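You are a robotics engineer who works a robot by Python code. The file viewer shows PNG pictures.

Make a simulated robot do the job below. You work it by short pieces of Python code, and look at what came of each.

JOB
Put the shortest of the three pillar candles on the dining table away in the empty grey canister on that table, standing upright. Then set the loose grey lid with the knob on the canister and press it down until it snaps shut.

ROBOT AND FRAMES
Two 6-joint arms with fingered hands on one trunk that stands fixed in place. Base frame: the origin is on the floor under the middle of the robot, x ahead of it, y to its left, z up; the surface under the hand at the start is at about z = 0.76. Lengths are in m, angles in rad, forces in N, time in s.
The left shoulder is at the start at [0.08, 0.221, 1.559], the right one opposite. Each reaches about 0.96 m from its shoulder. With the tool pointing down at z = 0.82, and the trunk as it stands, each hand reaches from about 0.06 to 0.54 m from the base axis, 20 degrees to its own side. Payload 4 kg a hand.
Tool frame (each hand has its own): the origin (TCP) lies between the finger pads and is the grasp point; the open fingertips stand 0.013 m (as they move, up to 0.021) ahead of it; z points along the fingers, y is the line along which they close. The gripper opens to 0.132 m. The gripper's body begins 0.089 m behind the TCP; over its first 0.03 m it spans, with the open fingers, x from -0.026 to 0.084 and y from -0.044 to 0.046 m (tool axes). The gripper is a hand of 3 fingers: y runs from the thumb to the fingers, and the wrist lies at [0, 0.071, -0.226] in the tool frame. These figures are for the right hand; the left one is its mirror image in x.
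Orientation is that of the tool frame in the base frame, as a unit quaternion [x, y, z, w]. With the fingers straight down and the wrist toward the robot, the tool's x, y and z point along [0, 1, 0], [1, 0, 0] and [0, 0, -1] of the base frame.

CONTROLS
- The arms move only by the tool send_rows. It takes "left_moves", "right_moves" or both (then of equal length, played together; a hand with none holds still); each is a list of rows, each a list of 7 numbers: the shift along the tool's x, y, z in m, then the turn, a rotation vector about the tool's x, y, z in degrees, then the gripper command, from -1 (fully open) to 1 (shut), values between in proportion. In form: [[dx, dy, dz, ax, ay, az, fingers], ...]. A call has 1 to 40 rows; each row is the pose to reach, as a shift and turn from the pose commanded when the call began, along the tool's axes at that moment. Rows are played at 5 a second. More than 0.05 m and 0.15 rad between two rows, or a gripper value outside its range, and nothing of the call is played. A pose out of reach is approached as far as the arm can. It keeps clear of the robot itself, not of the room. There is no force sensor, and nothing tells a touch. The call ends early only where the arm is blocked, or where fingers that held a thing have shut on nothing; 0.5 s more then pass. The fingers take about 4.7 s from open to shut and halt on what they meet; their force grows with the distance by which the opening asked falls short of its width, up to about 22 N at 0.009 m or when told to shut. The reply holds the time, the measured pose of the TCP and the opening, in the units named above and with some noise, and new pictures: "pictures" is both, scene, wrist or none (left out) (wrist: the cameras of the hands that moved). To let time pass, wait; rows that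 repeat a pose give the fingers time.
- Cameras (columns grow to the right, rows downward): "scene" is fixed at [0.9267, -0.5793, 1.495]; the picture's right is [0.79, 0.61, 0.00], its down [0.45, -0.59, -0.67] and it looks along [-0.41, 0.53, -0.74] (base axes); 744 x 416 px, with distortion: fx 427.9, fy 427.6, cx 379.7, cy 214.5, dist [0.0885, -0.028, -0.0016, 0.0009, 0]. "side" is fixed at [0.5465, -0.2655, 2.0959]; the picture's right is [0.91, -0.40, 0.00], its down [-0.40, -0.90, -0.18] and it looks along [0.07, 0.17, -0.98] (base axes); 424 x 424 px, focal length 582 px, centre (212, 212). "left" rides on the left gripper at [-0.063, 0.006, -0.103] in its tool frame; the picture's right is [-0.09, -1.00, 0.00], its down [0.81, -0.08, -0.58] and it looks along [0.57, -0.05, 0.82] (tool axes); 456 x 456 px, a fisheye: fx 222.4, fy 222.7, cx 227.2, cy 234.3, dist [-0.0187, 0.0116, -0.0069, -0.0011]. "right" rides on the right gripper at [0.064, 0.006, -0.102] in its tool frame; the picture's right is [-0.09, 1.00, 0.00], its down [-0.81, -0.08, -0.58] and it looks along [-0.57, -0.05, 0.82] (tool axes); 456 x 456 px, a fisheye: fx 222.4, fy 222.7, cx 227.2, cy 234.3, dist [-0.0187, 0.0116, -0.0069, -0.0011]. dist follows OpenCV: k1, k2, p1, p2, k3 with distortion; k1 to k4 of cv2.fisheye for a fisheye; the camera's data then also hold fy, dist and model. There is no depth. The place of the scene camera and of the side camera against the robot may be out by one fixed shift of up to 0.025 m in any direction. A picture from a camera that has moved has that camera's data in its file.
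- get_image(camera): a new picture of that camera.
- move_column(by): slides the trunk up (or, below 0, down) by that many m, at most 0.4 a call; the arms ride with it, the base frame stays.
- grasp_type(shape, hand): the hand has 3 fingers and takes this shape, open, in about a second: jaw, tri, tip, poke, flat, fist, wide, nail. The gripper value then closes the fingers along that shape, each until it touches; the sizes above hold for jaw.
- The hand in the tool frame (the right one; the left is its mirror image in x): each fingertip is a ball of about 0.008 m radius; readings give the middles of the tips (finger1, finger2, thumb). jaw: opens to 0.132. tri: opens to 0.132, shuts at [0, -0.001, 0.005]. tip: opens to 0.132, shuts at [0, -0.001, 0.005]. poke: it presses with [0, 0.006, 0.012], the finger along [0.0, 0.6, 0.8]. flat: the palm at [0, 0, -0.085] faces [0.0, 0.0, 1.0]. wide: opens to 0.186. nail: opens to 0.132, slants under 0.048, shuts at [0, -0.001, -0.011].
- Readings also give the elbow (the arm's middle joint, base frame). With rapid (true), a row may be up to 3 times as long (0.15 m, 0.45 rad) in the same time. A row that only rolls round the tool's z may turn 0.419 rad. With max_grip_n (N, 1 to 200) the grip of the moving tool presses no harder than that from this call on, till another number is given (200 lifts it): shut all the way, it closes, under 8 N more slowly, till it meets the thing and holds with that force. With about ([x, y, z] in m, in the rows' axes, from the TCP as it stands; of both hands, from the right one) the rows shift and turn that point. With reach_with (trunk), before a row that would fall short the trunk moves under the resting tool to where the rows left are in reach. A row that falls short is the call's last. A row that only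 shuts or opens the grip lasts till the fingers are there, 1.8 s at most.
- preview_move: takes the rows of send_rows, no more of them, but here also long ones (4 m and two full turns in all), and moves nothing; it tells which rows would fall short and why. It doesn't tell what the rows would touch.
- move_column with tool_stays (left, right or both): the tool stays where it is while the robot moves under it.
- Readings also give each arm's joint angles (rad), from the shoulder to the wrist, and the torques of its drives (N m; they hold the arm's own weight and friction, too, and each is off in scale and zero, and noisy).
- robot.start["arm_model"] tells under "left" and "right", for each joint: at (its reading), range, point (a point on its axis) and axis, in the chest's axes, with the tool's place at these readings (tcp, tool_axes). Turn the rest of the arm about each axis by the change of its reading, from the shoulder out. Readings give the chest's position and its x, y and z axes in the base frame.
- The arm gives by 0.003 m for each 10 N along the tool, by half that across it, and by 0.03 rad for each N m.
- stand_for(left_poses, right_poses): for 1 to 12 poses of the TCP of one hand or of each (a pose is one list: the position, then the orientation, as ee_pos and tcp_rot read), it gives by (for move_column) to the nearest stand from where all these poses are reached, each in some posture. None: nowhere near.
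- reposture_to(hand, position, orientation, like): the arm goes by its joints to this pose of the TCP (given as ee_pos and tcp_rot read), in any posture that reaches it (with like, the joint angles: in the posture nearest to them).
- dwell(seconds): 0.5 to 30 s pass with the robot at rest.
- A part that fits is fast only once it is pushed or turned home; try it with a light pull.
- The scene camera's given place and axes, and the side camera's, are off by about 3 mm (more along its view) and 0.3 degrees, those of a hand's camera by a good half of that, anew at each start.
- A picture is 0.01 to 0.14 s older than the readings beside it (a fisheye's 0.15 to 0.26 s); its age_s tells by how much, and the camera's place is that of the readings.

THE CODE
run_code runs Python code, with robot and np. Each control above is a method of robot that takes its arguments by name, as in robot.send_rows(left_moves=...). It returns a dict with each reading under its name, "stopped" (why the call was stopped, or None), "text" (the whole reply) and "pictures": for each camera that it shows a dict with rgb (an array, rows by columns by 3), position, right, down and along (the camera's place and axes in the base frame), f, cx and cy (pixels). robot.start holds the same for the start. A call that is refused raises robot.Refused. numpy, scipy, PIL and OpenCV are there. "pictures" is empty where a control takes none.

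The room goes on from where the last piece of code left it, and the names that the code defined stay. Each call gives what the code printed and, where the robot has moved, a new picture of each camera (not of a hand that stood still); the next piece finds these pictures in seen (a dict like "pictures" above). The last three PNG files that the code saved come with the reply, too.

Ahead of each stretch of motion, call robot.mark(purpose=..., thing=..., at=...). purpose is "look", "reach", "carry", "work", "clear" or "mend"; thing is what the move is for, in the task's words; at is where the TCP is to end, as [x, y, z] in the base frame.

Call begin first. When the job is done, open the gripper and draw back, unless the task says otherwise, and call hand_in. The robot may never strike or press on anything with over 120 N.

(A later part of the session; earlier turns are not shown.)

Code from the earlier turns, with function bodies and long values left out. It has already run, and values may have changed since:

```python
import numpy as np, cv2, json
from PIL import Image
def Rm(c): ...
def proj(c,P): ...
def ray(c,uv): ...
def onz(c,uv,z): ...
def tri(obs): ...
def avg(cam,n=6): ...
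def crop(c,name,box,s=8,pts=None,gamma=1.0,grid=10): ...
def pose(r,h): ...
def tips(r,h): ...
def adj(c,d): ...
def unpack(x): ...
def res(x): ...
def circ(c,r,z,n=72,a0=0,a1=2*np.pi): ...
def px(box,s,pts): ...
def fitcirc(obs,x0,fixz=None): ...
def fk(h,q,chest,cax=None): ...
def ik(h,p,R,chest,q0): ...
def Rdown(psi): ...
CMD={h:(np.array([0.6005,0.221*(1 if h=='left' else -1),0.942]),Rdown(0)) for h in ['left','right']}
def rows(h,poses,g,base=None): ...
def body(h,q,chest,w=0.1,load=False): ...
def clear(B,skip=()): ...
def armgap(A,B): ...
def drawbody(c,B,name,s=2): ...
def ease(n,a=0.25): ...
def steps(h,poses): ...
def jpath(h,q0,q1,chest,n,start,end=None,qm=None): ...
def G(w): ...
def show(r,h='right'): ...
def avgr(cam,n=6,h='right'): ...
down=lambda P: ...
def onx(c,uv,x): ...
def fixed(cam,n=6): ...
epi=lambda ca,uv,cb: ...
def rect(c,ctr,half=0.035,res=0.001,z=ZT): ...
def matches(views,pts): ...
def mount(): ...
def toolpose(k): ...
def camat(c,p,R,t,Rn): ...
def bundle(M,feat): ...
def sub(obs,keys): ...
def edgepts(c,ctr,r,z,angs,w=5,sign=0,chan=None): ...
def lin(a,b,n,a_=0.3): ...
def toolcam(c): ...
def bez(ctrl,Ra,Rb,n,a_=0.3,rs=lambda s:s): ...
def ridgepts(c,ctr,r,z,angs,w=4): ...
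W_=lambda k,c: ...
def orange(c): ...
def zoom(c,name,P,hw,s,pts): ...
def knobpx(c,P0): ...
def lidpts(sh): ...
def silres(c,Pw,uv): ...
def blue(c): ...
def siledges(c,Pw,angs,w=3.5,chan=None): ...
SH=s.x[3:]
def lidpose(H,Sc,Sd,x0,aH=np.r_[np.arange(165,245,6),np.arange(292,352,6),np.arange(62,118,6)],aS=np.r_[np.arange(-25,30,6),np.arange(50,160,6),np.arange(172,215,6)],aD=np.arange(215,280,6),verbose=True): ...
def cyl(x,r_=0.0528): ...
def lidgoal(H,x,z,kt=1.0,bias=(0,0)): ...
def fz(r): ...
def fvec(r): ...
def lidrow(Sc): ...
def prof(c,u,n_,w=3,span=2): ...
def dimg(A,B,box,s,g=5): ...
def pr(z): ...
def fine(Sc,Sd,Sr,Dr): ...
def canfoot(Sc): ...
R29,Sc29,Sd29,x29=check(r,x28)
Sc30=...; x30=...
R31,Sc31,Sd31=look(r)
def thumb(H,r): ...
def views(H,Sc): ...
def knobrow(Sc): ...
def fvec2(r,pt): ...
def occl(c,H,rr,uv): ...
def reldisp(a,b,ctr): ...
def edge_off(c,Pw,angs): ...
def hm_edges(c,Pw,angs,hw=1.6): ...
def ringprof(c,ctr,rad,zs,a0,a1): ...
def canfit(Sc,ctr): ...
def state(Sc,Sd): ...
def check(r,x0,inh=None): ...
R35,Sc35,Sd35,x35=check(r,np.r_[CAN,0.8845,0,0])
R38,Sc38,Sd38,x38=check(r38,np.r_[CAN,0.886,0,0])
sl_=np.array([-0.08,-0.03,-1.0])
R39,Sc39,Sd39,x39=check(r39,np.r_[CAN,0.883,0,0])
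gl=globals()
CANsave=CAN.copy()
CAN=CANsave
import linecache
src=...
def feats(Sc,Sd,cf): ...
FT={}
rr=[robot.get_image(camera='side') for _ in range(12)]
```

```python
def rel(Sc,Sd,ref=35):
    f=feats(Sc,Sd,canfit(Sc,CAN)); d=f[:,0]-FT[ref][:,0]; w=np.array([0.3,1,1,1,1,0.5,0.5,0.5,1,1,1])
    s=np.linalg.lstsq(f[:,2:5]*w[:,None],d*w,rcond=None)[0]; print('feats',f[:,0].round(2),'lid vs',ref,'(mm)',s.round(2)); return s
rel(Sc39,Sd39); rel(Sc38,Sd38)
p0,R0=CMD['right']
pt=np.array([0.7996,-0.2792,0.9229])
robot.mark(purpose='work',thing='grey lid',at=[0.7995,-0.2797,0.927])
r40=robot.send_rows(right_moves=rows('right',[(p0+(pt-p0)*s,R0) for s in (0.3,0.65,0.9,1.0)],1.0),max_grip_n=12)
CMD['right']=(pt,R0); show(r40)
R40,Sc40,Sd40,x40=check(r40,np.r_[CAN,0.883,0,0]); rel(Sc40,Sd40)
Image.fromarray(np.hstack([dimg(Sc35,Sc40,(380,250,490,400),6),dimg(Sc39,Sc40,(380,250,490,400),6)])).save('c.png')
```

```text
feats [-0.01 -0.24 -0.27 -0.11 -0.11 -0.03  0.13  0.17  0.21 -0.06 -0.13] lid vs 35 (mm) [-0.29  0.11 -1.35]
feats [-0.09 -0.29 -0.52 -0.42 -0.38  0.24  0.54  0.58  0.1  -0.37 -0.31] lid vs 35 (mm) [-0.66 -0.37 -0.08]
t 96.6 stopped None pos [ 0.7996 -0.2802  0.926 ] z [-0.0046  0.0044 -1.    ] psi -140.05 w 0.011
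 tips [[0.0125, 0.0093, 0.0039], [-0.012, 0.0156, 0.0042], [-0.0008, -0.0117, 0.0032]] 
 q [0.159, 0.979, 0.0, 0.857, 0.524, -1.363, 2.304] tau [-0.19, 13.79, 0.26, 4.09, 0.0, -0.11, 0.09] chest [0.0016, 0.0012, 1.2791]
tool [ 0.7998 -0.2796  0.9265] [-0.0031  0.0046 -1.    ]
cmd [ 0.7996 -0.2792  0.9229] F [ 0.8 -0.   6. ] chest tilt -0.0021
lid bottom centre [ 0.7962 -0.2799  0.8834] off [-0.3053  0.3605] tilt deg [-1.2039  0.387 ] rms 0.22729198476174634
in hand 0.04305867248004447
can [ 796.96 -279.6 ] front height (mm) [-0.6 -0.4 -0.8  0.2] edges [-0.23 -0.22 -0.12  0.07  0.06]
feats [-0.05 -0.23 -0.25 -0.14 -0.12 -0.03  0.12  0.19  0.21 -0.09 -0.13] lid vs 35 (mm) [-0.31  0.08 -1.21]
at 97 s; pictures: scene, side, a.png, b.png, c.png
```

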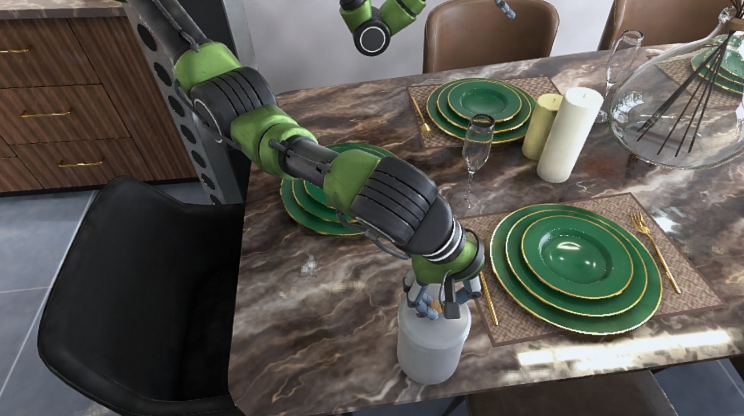

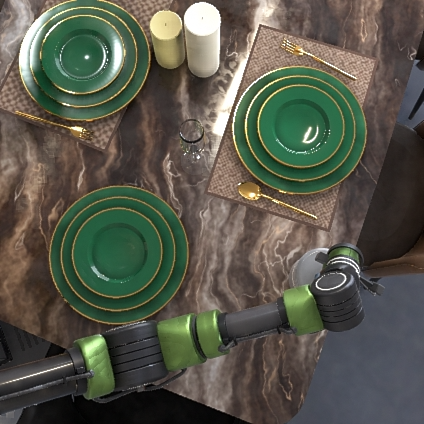

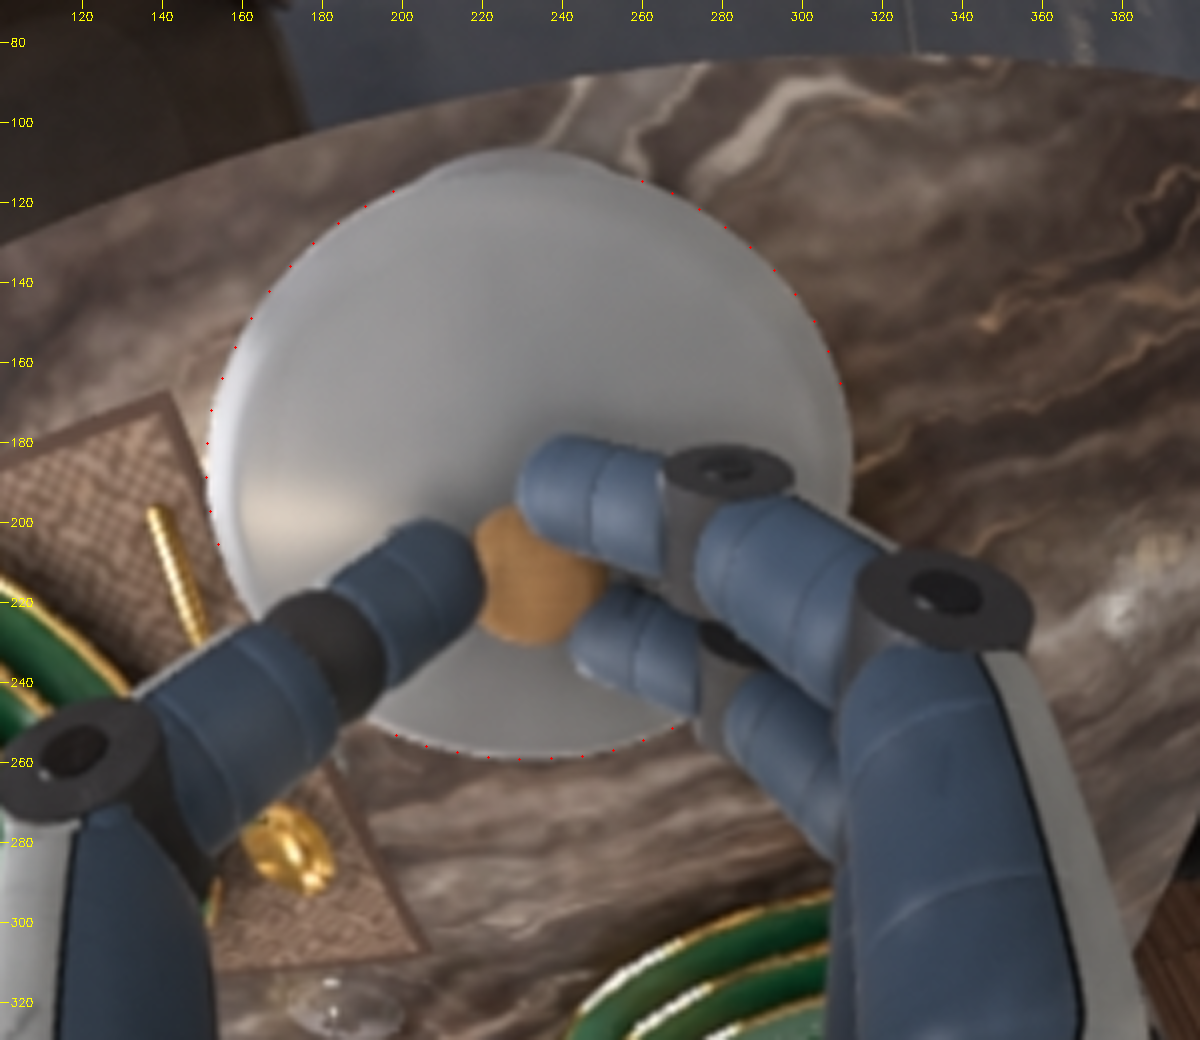

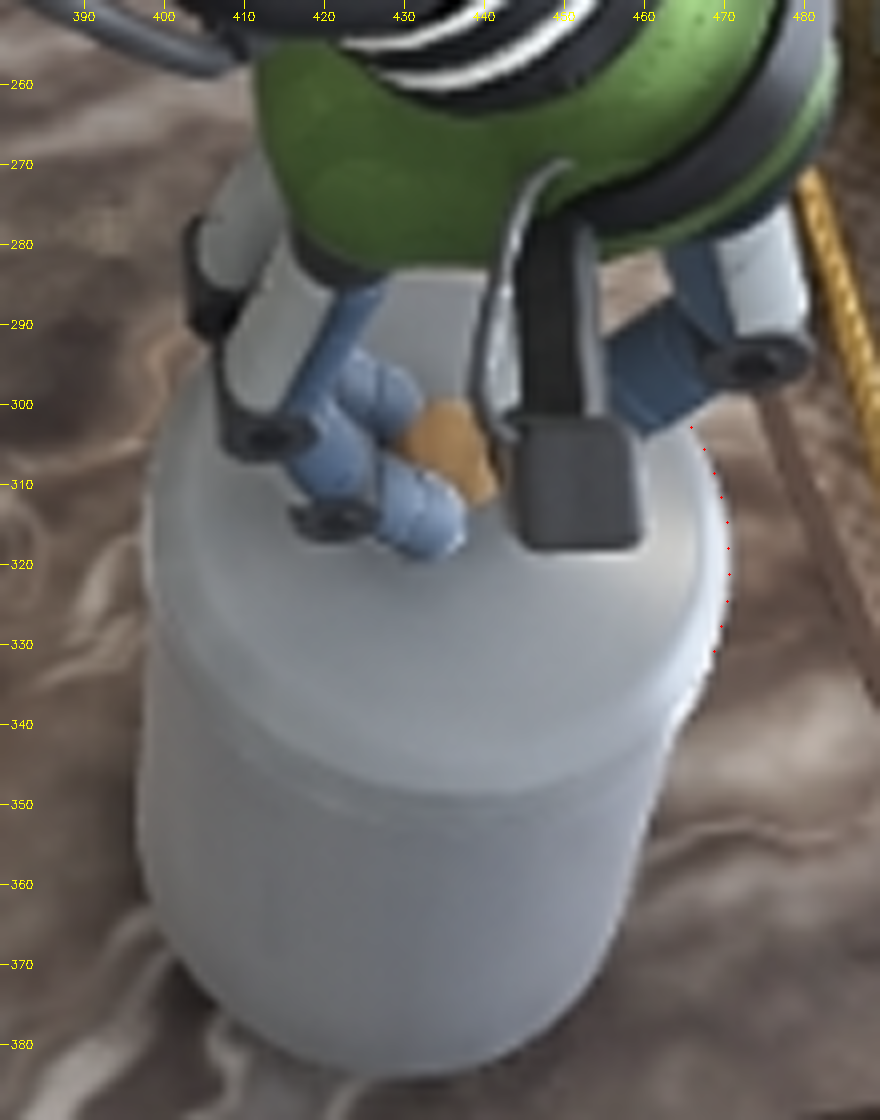

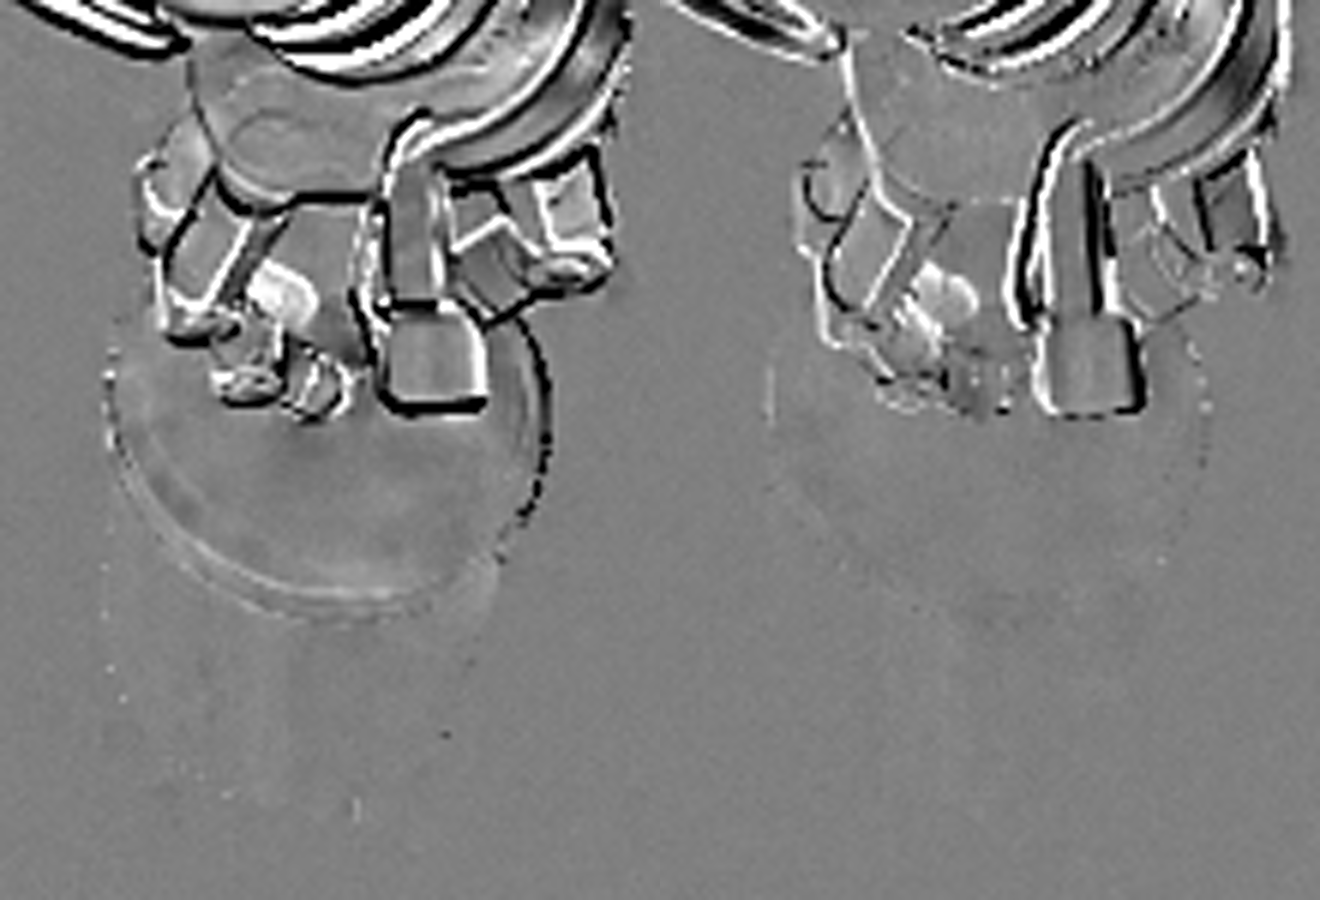

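```python
p0,R0=CMD['right']
pt=p0+np.array([0.0006,0.0001,0.0043])
r41=robot.send_rows(right_moves=rows('right',[(p0+(pt-p0)*s,R0) for s in (0.55,1.0)],1.0),max_grip_n=12)
CMD['right']=(pt,R0); show(r41)
R41,Sc41,Sd41,x41=check(r41,np.r_[CAN,0.883,0,0]); rel(Sc41,Sd41)
Image.fromarray(np.hstack([dimg(Sc35,Sc41,(380,250,490,400),6),dimg(Sc40,Sc41,(380,250,490,400),6)])).save('c.png')
import os; os.remove('a.png'); os.remove('b.png')
```

```text
t 97.3 stopped None pos [ 0.8008 -0.2795  0.9274] z [-0.0046  0.0043 -1.    ] psi -139.95 w 0.0111
 tips [[0.0121, 0.0096, 0.005], [-0.0125, 0.0146, 0.005], [-0.0008, -0.0117, 0.0032]] 
 q [0.157, 0.979, 0.0, 0.862, 0.522, -1.368, 2.306] tau [0.01, 16.75, 0.45, 5.92, 0.61, 0.12, 0.19] chest [0.0027, 0.0008, 1.2782]
tool [ 0.8003 -0.2797  0.9278] [-0.0046  0.004  -1.    ]
cmd [ 0.8002 -0.2791  0.9272] F [ 0.9 -0.7  1. ] chest tilt -0.0029
lid bottom centre [ 0.7966 -0.2801  0.8841] off [0.0864 0.1159] tilt deg [-1.3582  0.3663] rms 0.20934017127319338
in hand 0.04367286835817852
can [ 796.97 -279.61] front height (mm) [-0.3 -0.4 -0.8  0.1] edges [-0.23 -0.22 -0.1   0.08  0.04]
feats [ 0.01 -0.23 -0.26 -0.11 -0.11 -0.01  0.11  0.22  0.2  -0.1  -0.17] lid vs 35 (mm) [-0.28  0.03 -1.15]
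at 97 s; pictures: scene, side, c.png
```

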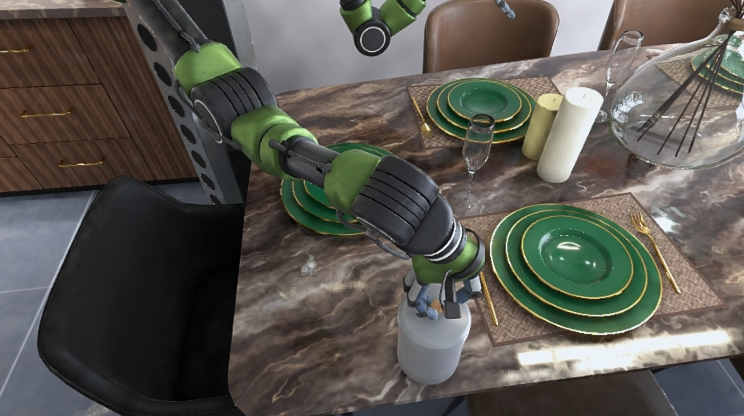

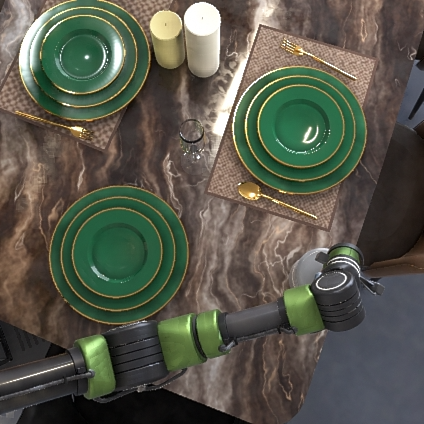

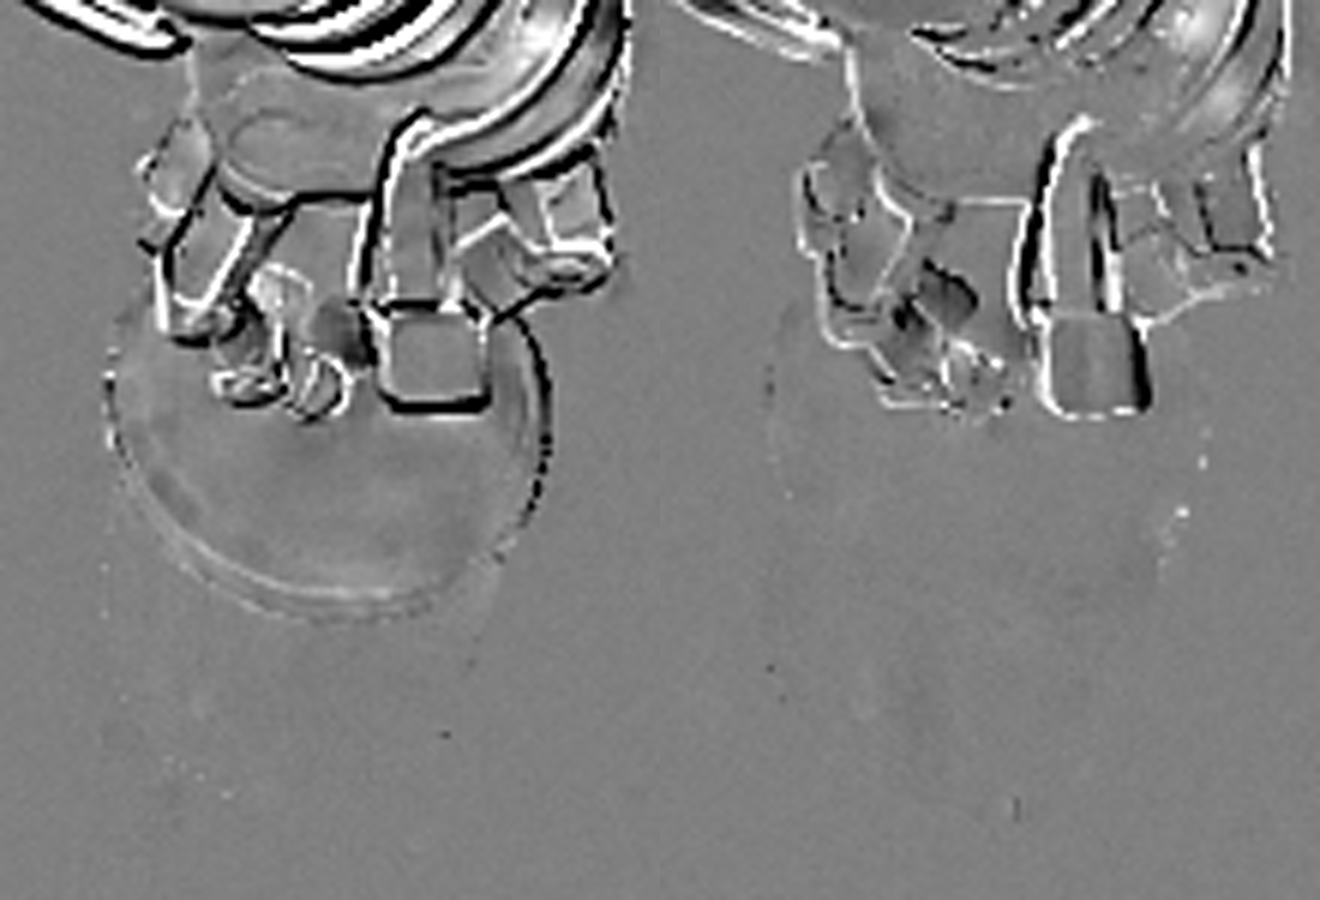

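```python
q=r41['right_joint angles']; p,R,pts,ax=fk('right',q,np.array(r41['chest position']))
print(np.array([np.r_[ax[i],np.cross(ax[i],p-pts[i])] for i in range(7)]).round(3))
p0,R0=CMD['right']
pt=p0+np.array([0.0004,-0.0002,0.0018])
r42=robot.send_rows(right_moves=rows('right',[(p0+(pt-p0)*s,R0) for s in (0.55,1.0)],1.0),max_grip_n=12)
CMD['right']=(pt,R0); show(r42)
R42,Sc42,Sd42,x42=check(r42,np.r_[CAN,0.883,0,0]); rel(Sc42,Sd42)
Image.fromarray(np.hstack([dimg(Sc35,Sc42,(380,250,490,400),6),dimg(Sc41,Sc42,(380,250,490,400),6)])).save('c.png')
Image.fromarray(dimg(R41,R42,(110,70,350,300),4)).save('a.png'); os.remove('b.png')
```

```text
[[ 0.     0.    -1.    -0.059 -0.718 -0.   ]
 [-0.156 -0.988  0.     0.344 -0.054  0.718]
 [ 0.     0.     0.     0.     0.    -0.   ]
 [-0.156 -0.988  0.     0.169 -0.027  0.386]
 [ 0.952 -0.151  0.267  0.022  0.229  0.052]
 [-0.004 -0.877 -0.481  0.22  -0.027  0.047]
 [ 0.492  0.417 -0.765 -0.058  0.07   0.   ]]
t 97.7 stopped None pos [ 0.8008 -0.2794  0.9276] z [-0.0046  0.0043 -1.    ] psi -139.95 w 0.0107
 tips [[0.0121, 0.0096, 0.005], [-0.0125, 0.0146, 0.005], [-0.0008, -0.0117, 0.0032]] 
 q [0.157, 0.977, 0.0, 0.864, 0.522, -1.37, 2.307] tau [-0.31, 17.49, 0.4, 6.7, 0.92, 0.06, 0.3] chest [0.003, 0.0006, 1.2782]
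tool [ 0.8002 -0.2796  0.928 ] [-0.0048  0.0043 -1.    ]
cmd [ 0.8006 -0.2793  0.929 ] F [ 1.6 -1.5 -1. ] chest tilt -0.0031
lid bottom centre [ 0.7965 -0.2801  0.884 ] off [0.0557 0.0768] tilt deg [-1.353   0.2488] rms 0.1898793720882094
in hand 0.04395418871956447
can [ 796.96 -279.59] front height (mm) [-0.3 -0.2 -0.8  0.6] edges [-0.25 -0.21 -0.12  0.06  0.05]
feats [-0.09 -0.25 -0.25 -0.14 -0.12 -0.02  0.1   0.18  0.2  -0.08 -0.15] lid vs 35 (mm) [-0.29  0.07 -1.27]
at 98 s; pictures: scene, side, c.png, a.png
```

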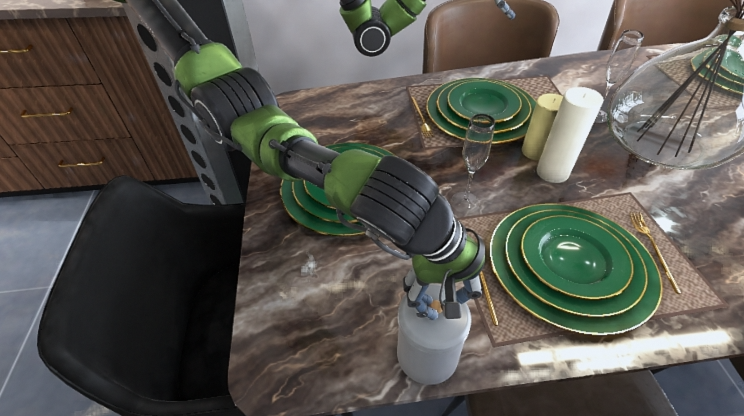

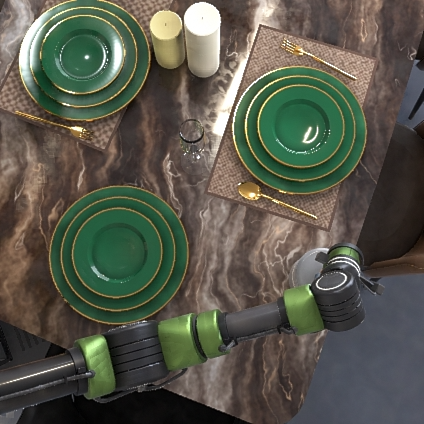

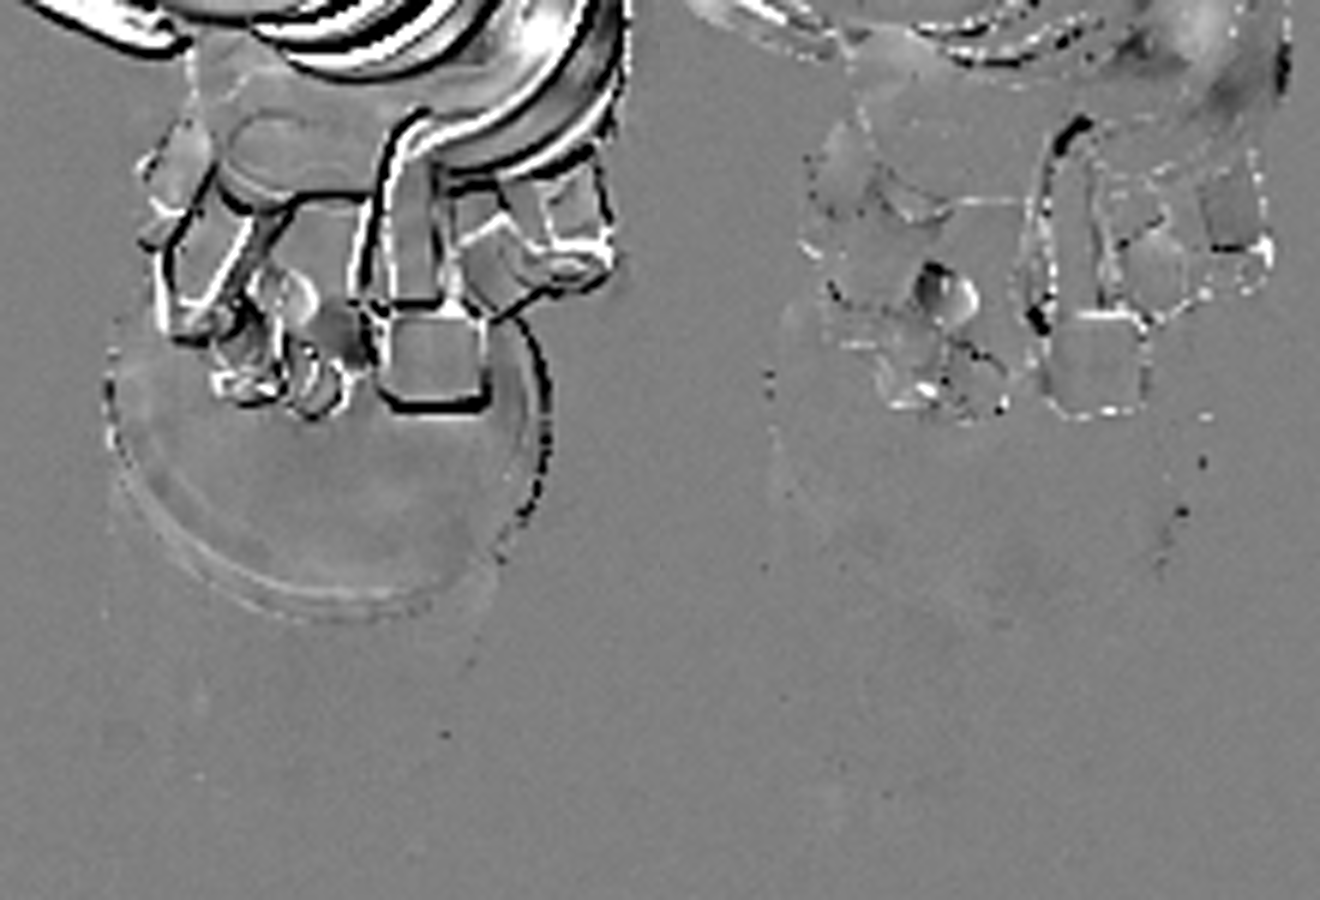

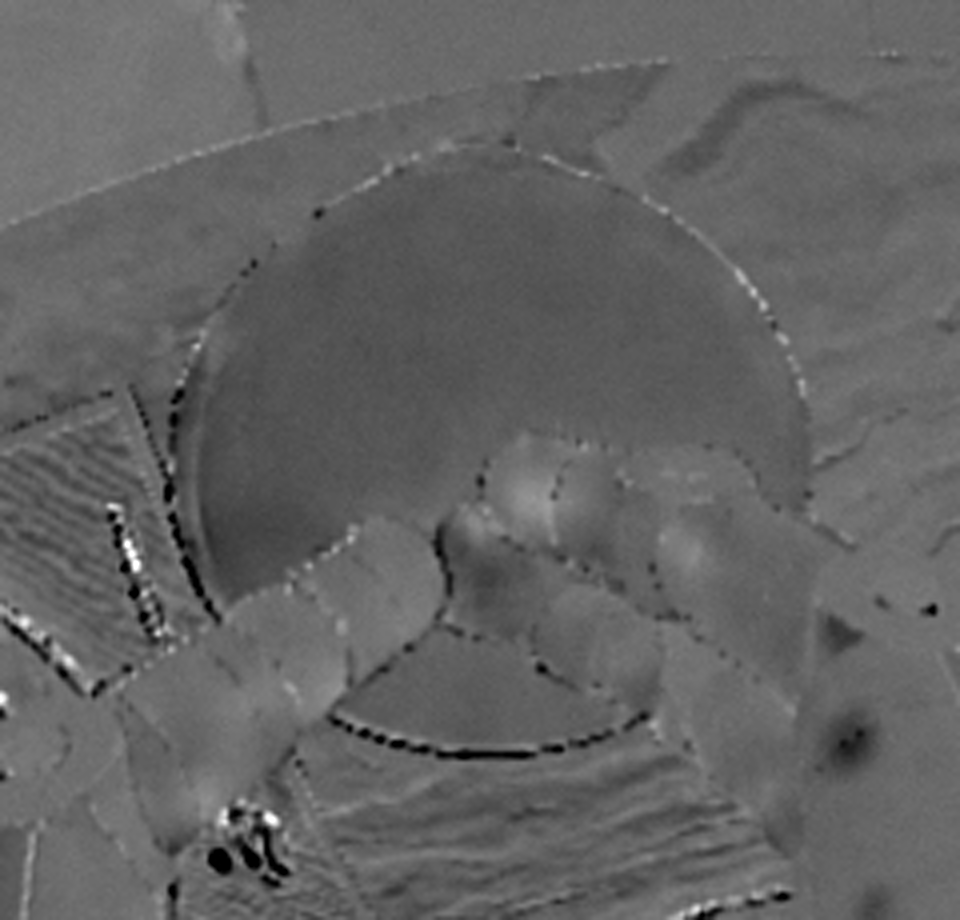

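```python
p0,R0=CMD['right']
pt=p0+np.array([0.0014,-0.0014,0.0001])
r43=robot.send_rows(right_moves=rows('right',[(p0+(pt-p0)*s,R0) for s in (0.55,1.0)],1.0),max_grip_n=12)
CMD['right']=(pt,R0); show(r43)
R43,Sc43,Sd43,x43=check(r43,np.r_[CAN,0.883,0,0]); rel(Sc43,Sd43)
Image.fromarray(np.hstack([dimg(Sc35,Sc43,(380,250,490,400),6),dimg(Sc42,Sc43,(380,250,490,400),6)])).save('c.png')
Image.fromarray(np.hstack([dimg(Sc31,Sc30,(380,250,490,400),6),dimg(Sc29,Sc31,(380,250,490,400),6)])).save('a.png'); os.remove('b.png')
```

```text
t 98.7 stopped None pos [ 0.8005 -0.281   0.9291] z [-0.0046  0.0043 -1.    ] psi -139.95 w 0.0106
 tips [[0.0121, 0.0096, 0.005], [-0.0125, 0.0146, 0.005], [-0.0008, -0.0117, 0.0032]] 
 q [0.159, 0.984, 0.0, 0.855, 0.524, -1.368, 2.306] tau [0.56, 18.15, 0.48, 6.26, 0.43, 0.54, -0.2] chest [0.0027, 0.001, 1.2783]
tool [ 0.801  -0.2806  0.9295] [-0.0054  0.0048 -1.    ]
cmd [ 0.802  -0.2807  0.9291] F [-1.1  0.4  0.7] chest tilt -0.0029
lid bottom centre [ 0.7971 -0.2805  0.8852] off [ 0.5829 -0.3156] tilt deg [-0.4577  0.1042] rms 0.26071576800001867
in hand 0.04420439202341908
can [ 797.01 -279.54] front height (mm) [ 1.5  0.2 -0.8 -0.2] edges [0.48 0.26 0.39 0.02 0.04]
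feats [ 0.51  0.46  0.23  0.33  0.36 -0.07  0.08 -0.06  0.32 -0.06 -0.16] lid vs 35 (mm) [ 0.27 -0.03  0.63]
at 99 s; pictures: scene, side, c.png, a.png
```

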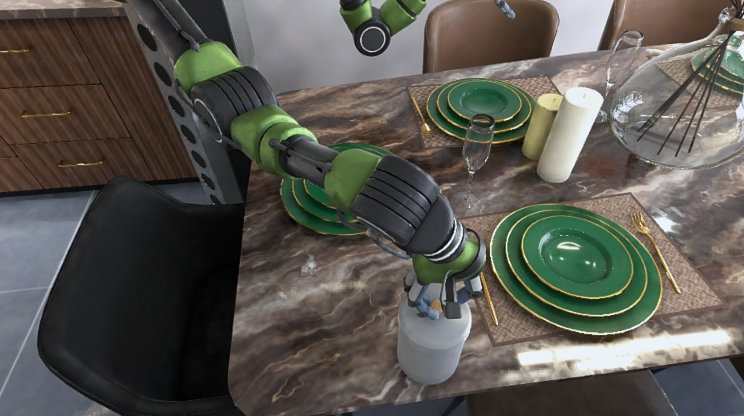

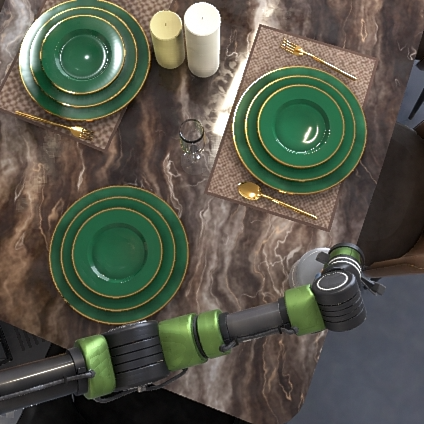

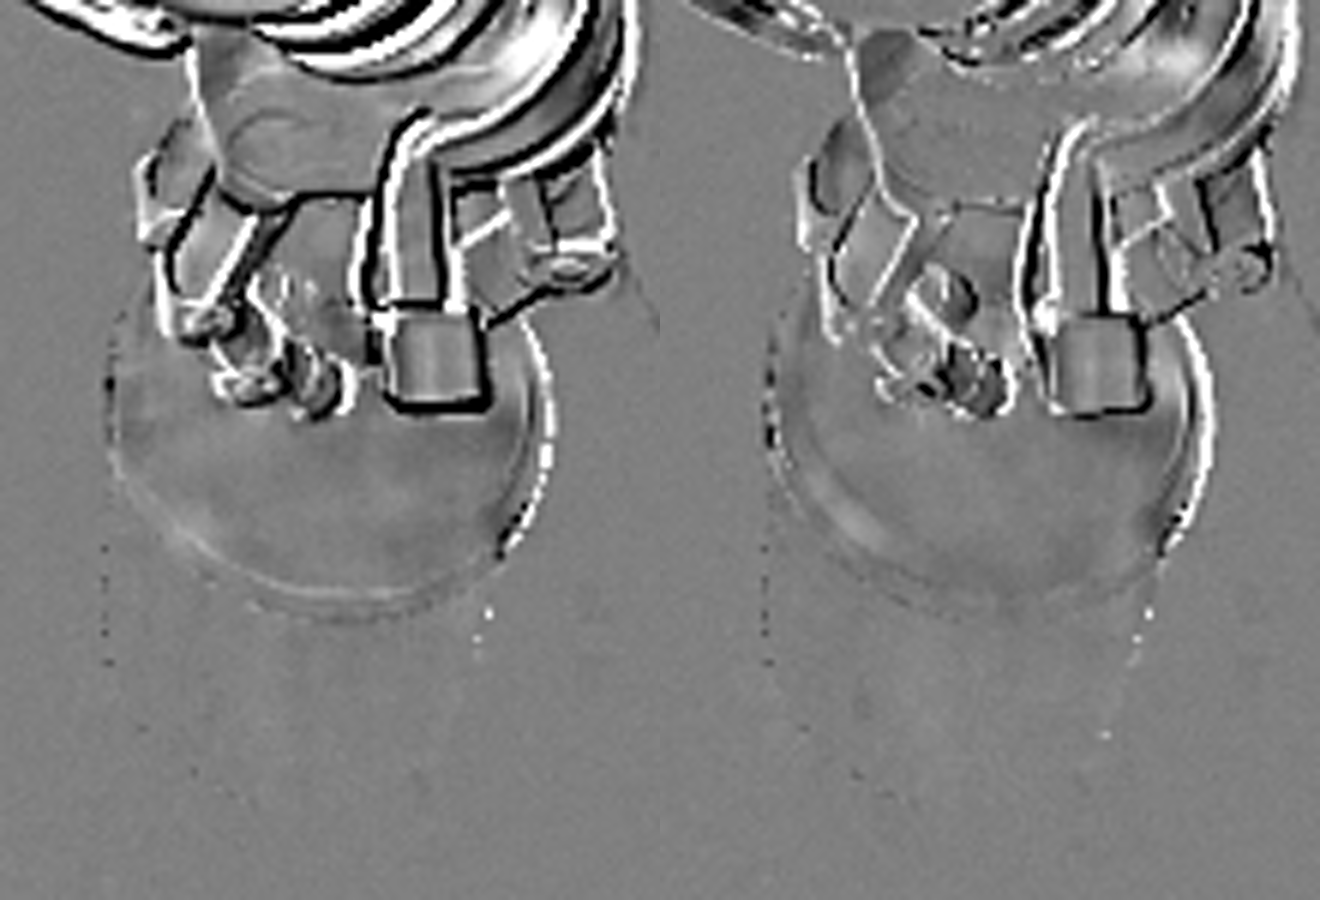

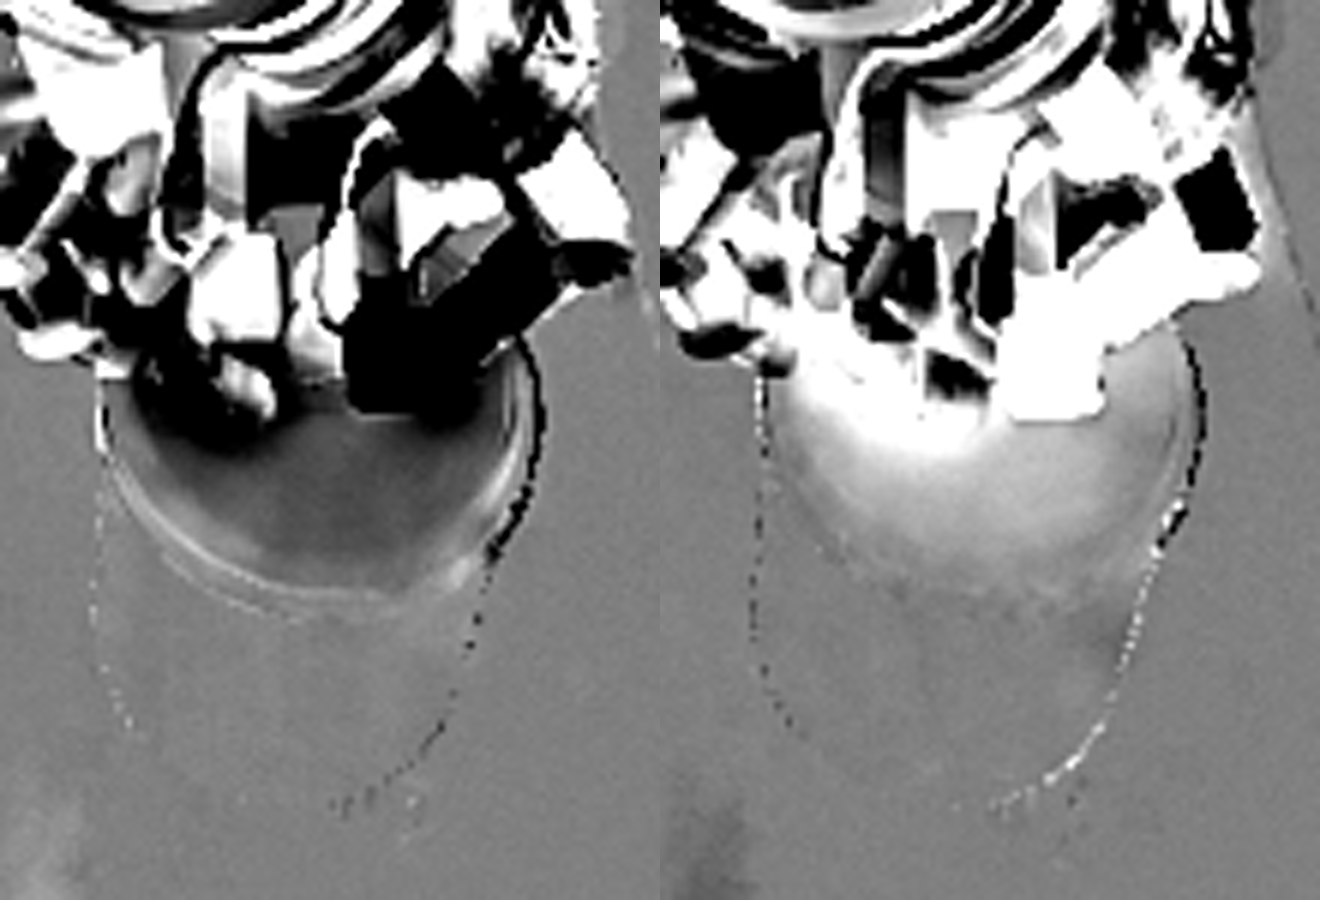

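```python
p0,R0=CMD['right']
pc=np.array([0.8013,-0.2802,0.9280])
ps=[(pc,R0)]+[(pc+0.010*s*sl_,R0) for s in (0.25,0.55,0.85,1.0)]
robot.mark(purpose='work',thing='grey lid',at=[0.8005,-0.2800,0.927])
r44=robot.send_rows(right_moves=rows('right',ps,1.0),max_grip_n=12)
CMD['right']=ps[-1]; show(r44)
R44,Sc44,Sd44,x44=check(r44,np.r_[CAN,0.883,0,0]); rel(Sc44,Sd44)
Image.fromarray(np.hstack([dimg(Sc35,Sc44,(380,250,490,400),6),dimg(Sc39,Sc44,(380,250,490,400),6)])).save('c.png')
os.remove('a.png'); os.remove('b.png')
```

```text
t 99.9 stopped None pos [ 0.8011 -0.2808  0.9272] z [ 0.0025  0.0054 -1.    ] psi -140.16 w 0.0107
 tips [[0.0119, 0.0098, 0.0038], [-0.0125, 0.0146, 0.005], [-0.0008, -0.0117, 0.0032]] 
 q [0.161, 0.981, 0.0, 0.848, 0.527, -1.356, 2.299] tau [1.02, 11.92, 0.33, 2.19, -0.62, 0.15, -0.37] chest [0.0015, 0.0014, 1.2788]
tool [ 0.8002 -0.2801  0.9273] [ 0.0019  0.0052 -1.    ]
cmd [ 0.8005 -0.2805  0.918 ] F [-1.5  1.9 11.1] chest tilt -0.0013
lid bottom centre [ 0.7965 -0.2802  0.8839] off [-0.0103 -0.0381] tilt deg [-0.9645 -0.1366] rms 0.234682180947847
in hand 0.043384580787917515
can [ 797.02 -279.56] front height (mm) [-0.9 -0.8 -1.3 -0.4] edges [-0.16 -0.17  0.01  0.05  0.05]
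feats [ 0.   -0.18 -0.19 -0.11  0.05 -0.01  0.09  0.23  0.25 -0.09 -0.17] lid vs 35 (mm) [-0.18  0.07 -1.25]
at 100 s; pictures: scene, side, c.png
```

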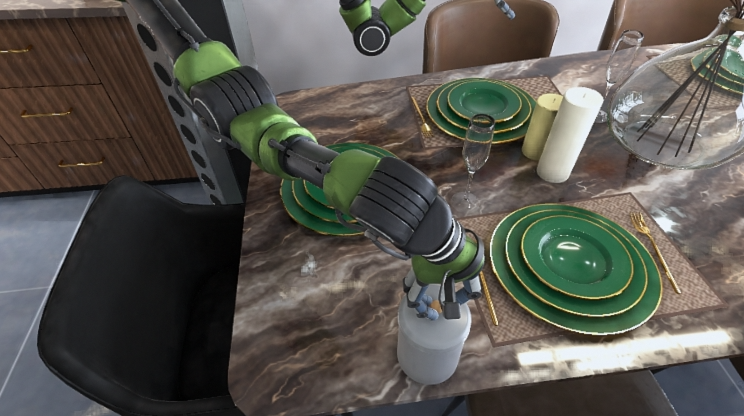

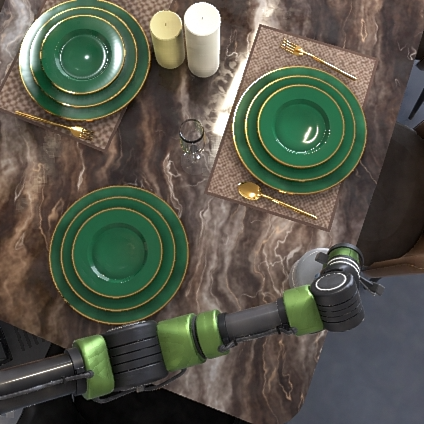

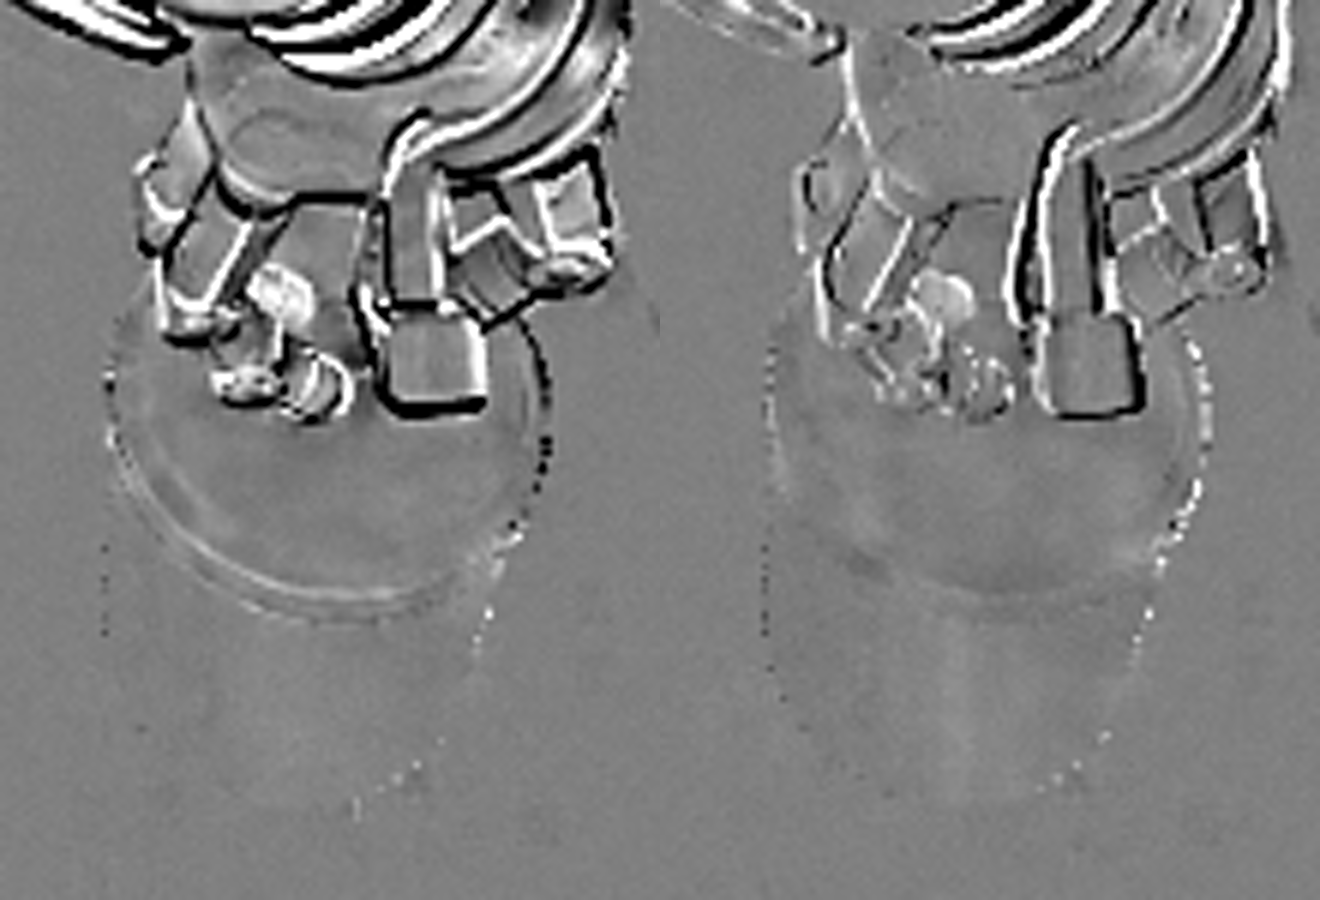

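```python
p0,R0=CMD['right']
pa=np.array([0.7996,-0.2797,0.918]); s2=np.array([-0.10,0.0,-1.0])
ps=[(pa+d*s2,R0) for d in (0.002,0.006,0.010,0.014,0.017)]
r45=robot.send_rows(right_moves=rows('right',ps,1.0),max_grip_n=19)
CMD['right']=ps[-1]; show(r45)
R45,Sc45,Sd45,x45=check(r45,np.r_[CAN,0.883,0,0],inh=r45['right_ee_pos'][2]-0.8832); rel(Sc45,Sd45)
Image.fromarray(np.hstack([dimg(Sc35,Sc45,(380,250,490,400),6),dimg(Sc44,Sc45,(380,250,490,400),6)])).save('c.png')
os.remove('b.png')
```

```text
t 101.4 stopped None pos [ 0.8002 -0.2797  0.9259] z [ 0.0152 -0.0005 -0.9999] psi -140.05 w 0.0122
 tips [[0.012, 0.0092, 0.0046], [-0.0122, 0.015, 0.0034], [0.0001, -0.0102, 0.0025]] 
 q [0.159, 0.979, 0.0, 0.84, 0.527, -1.337, 2.288] tau [0.08, -0.06, 0.62, -5.77, -1.5, -1.19, 0.04] chest [-0.002, 0.002, 1.2794]
tool [ 0.8012 -0.2795  0.9254] [ 0.0148 -0.0006 -0.9999]
cmd [ 0.7979 -0.2797  0.901 ] F [ 0.6  0.8 28.8] chest tilt 0.0015
lid bottom centre [ 0.797  -0.2803  0.8837] off [ 0.4962 -0.0467] tilt deg [-1.3831 -0.2794] rms 0.19613851187977294
in hand 0.04169422353160668
can [ 797.02 -279.56] front height (mm) [-0.4 -0.3 -0.8  0.3] edges [-0.23 -0.21  0.01  0.05  0.03]
feats [-0.07 -0.23 -0.23 -0.14  0.05 -0.03  0.1   0.19  0.23 -0.13 -0.18] lid vs 35 (mm) [-0.17  0.05 -1.47]
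at 101 s; pictures: scene, side, a.png, c.png
```

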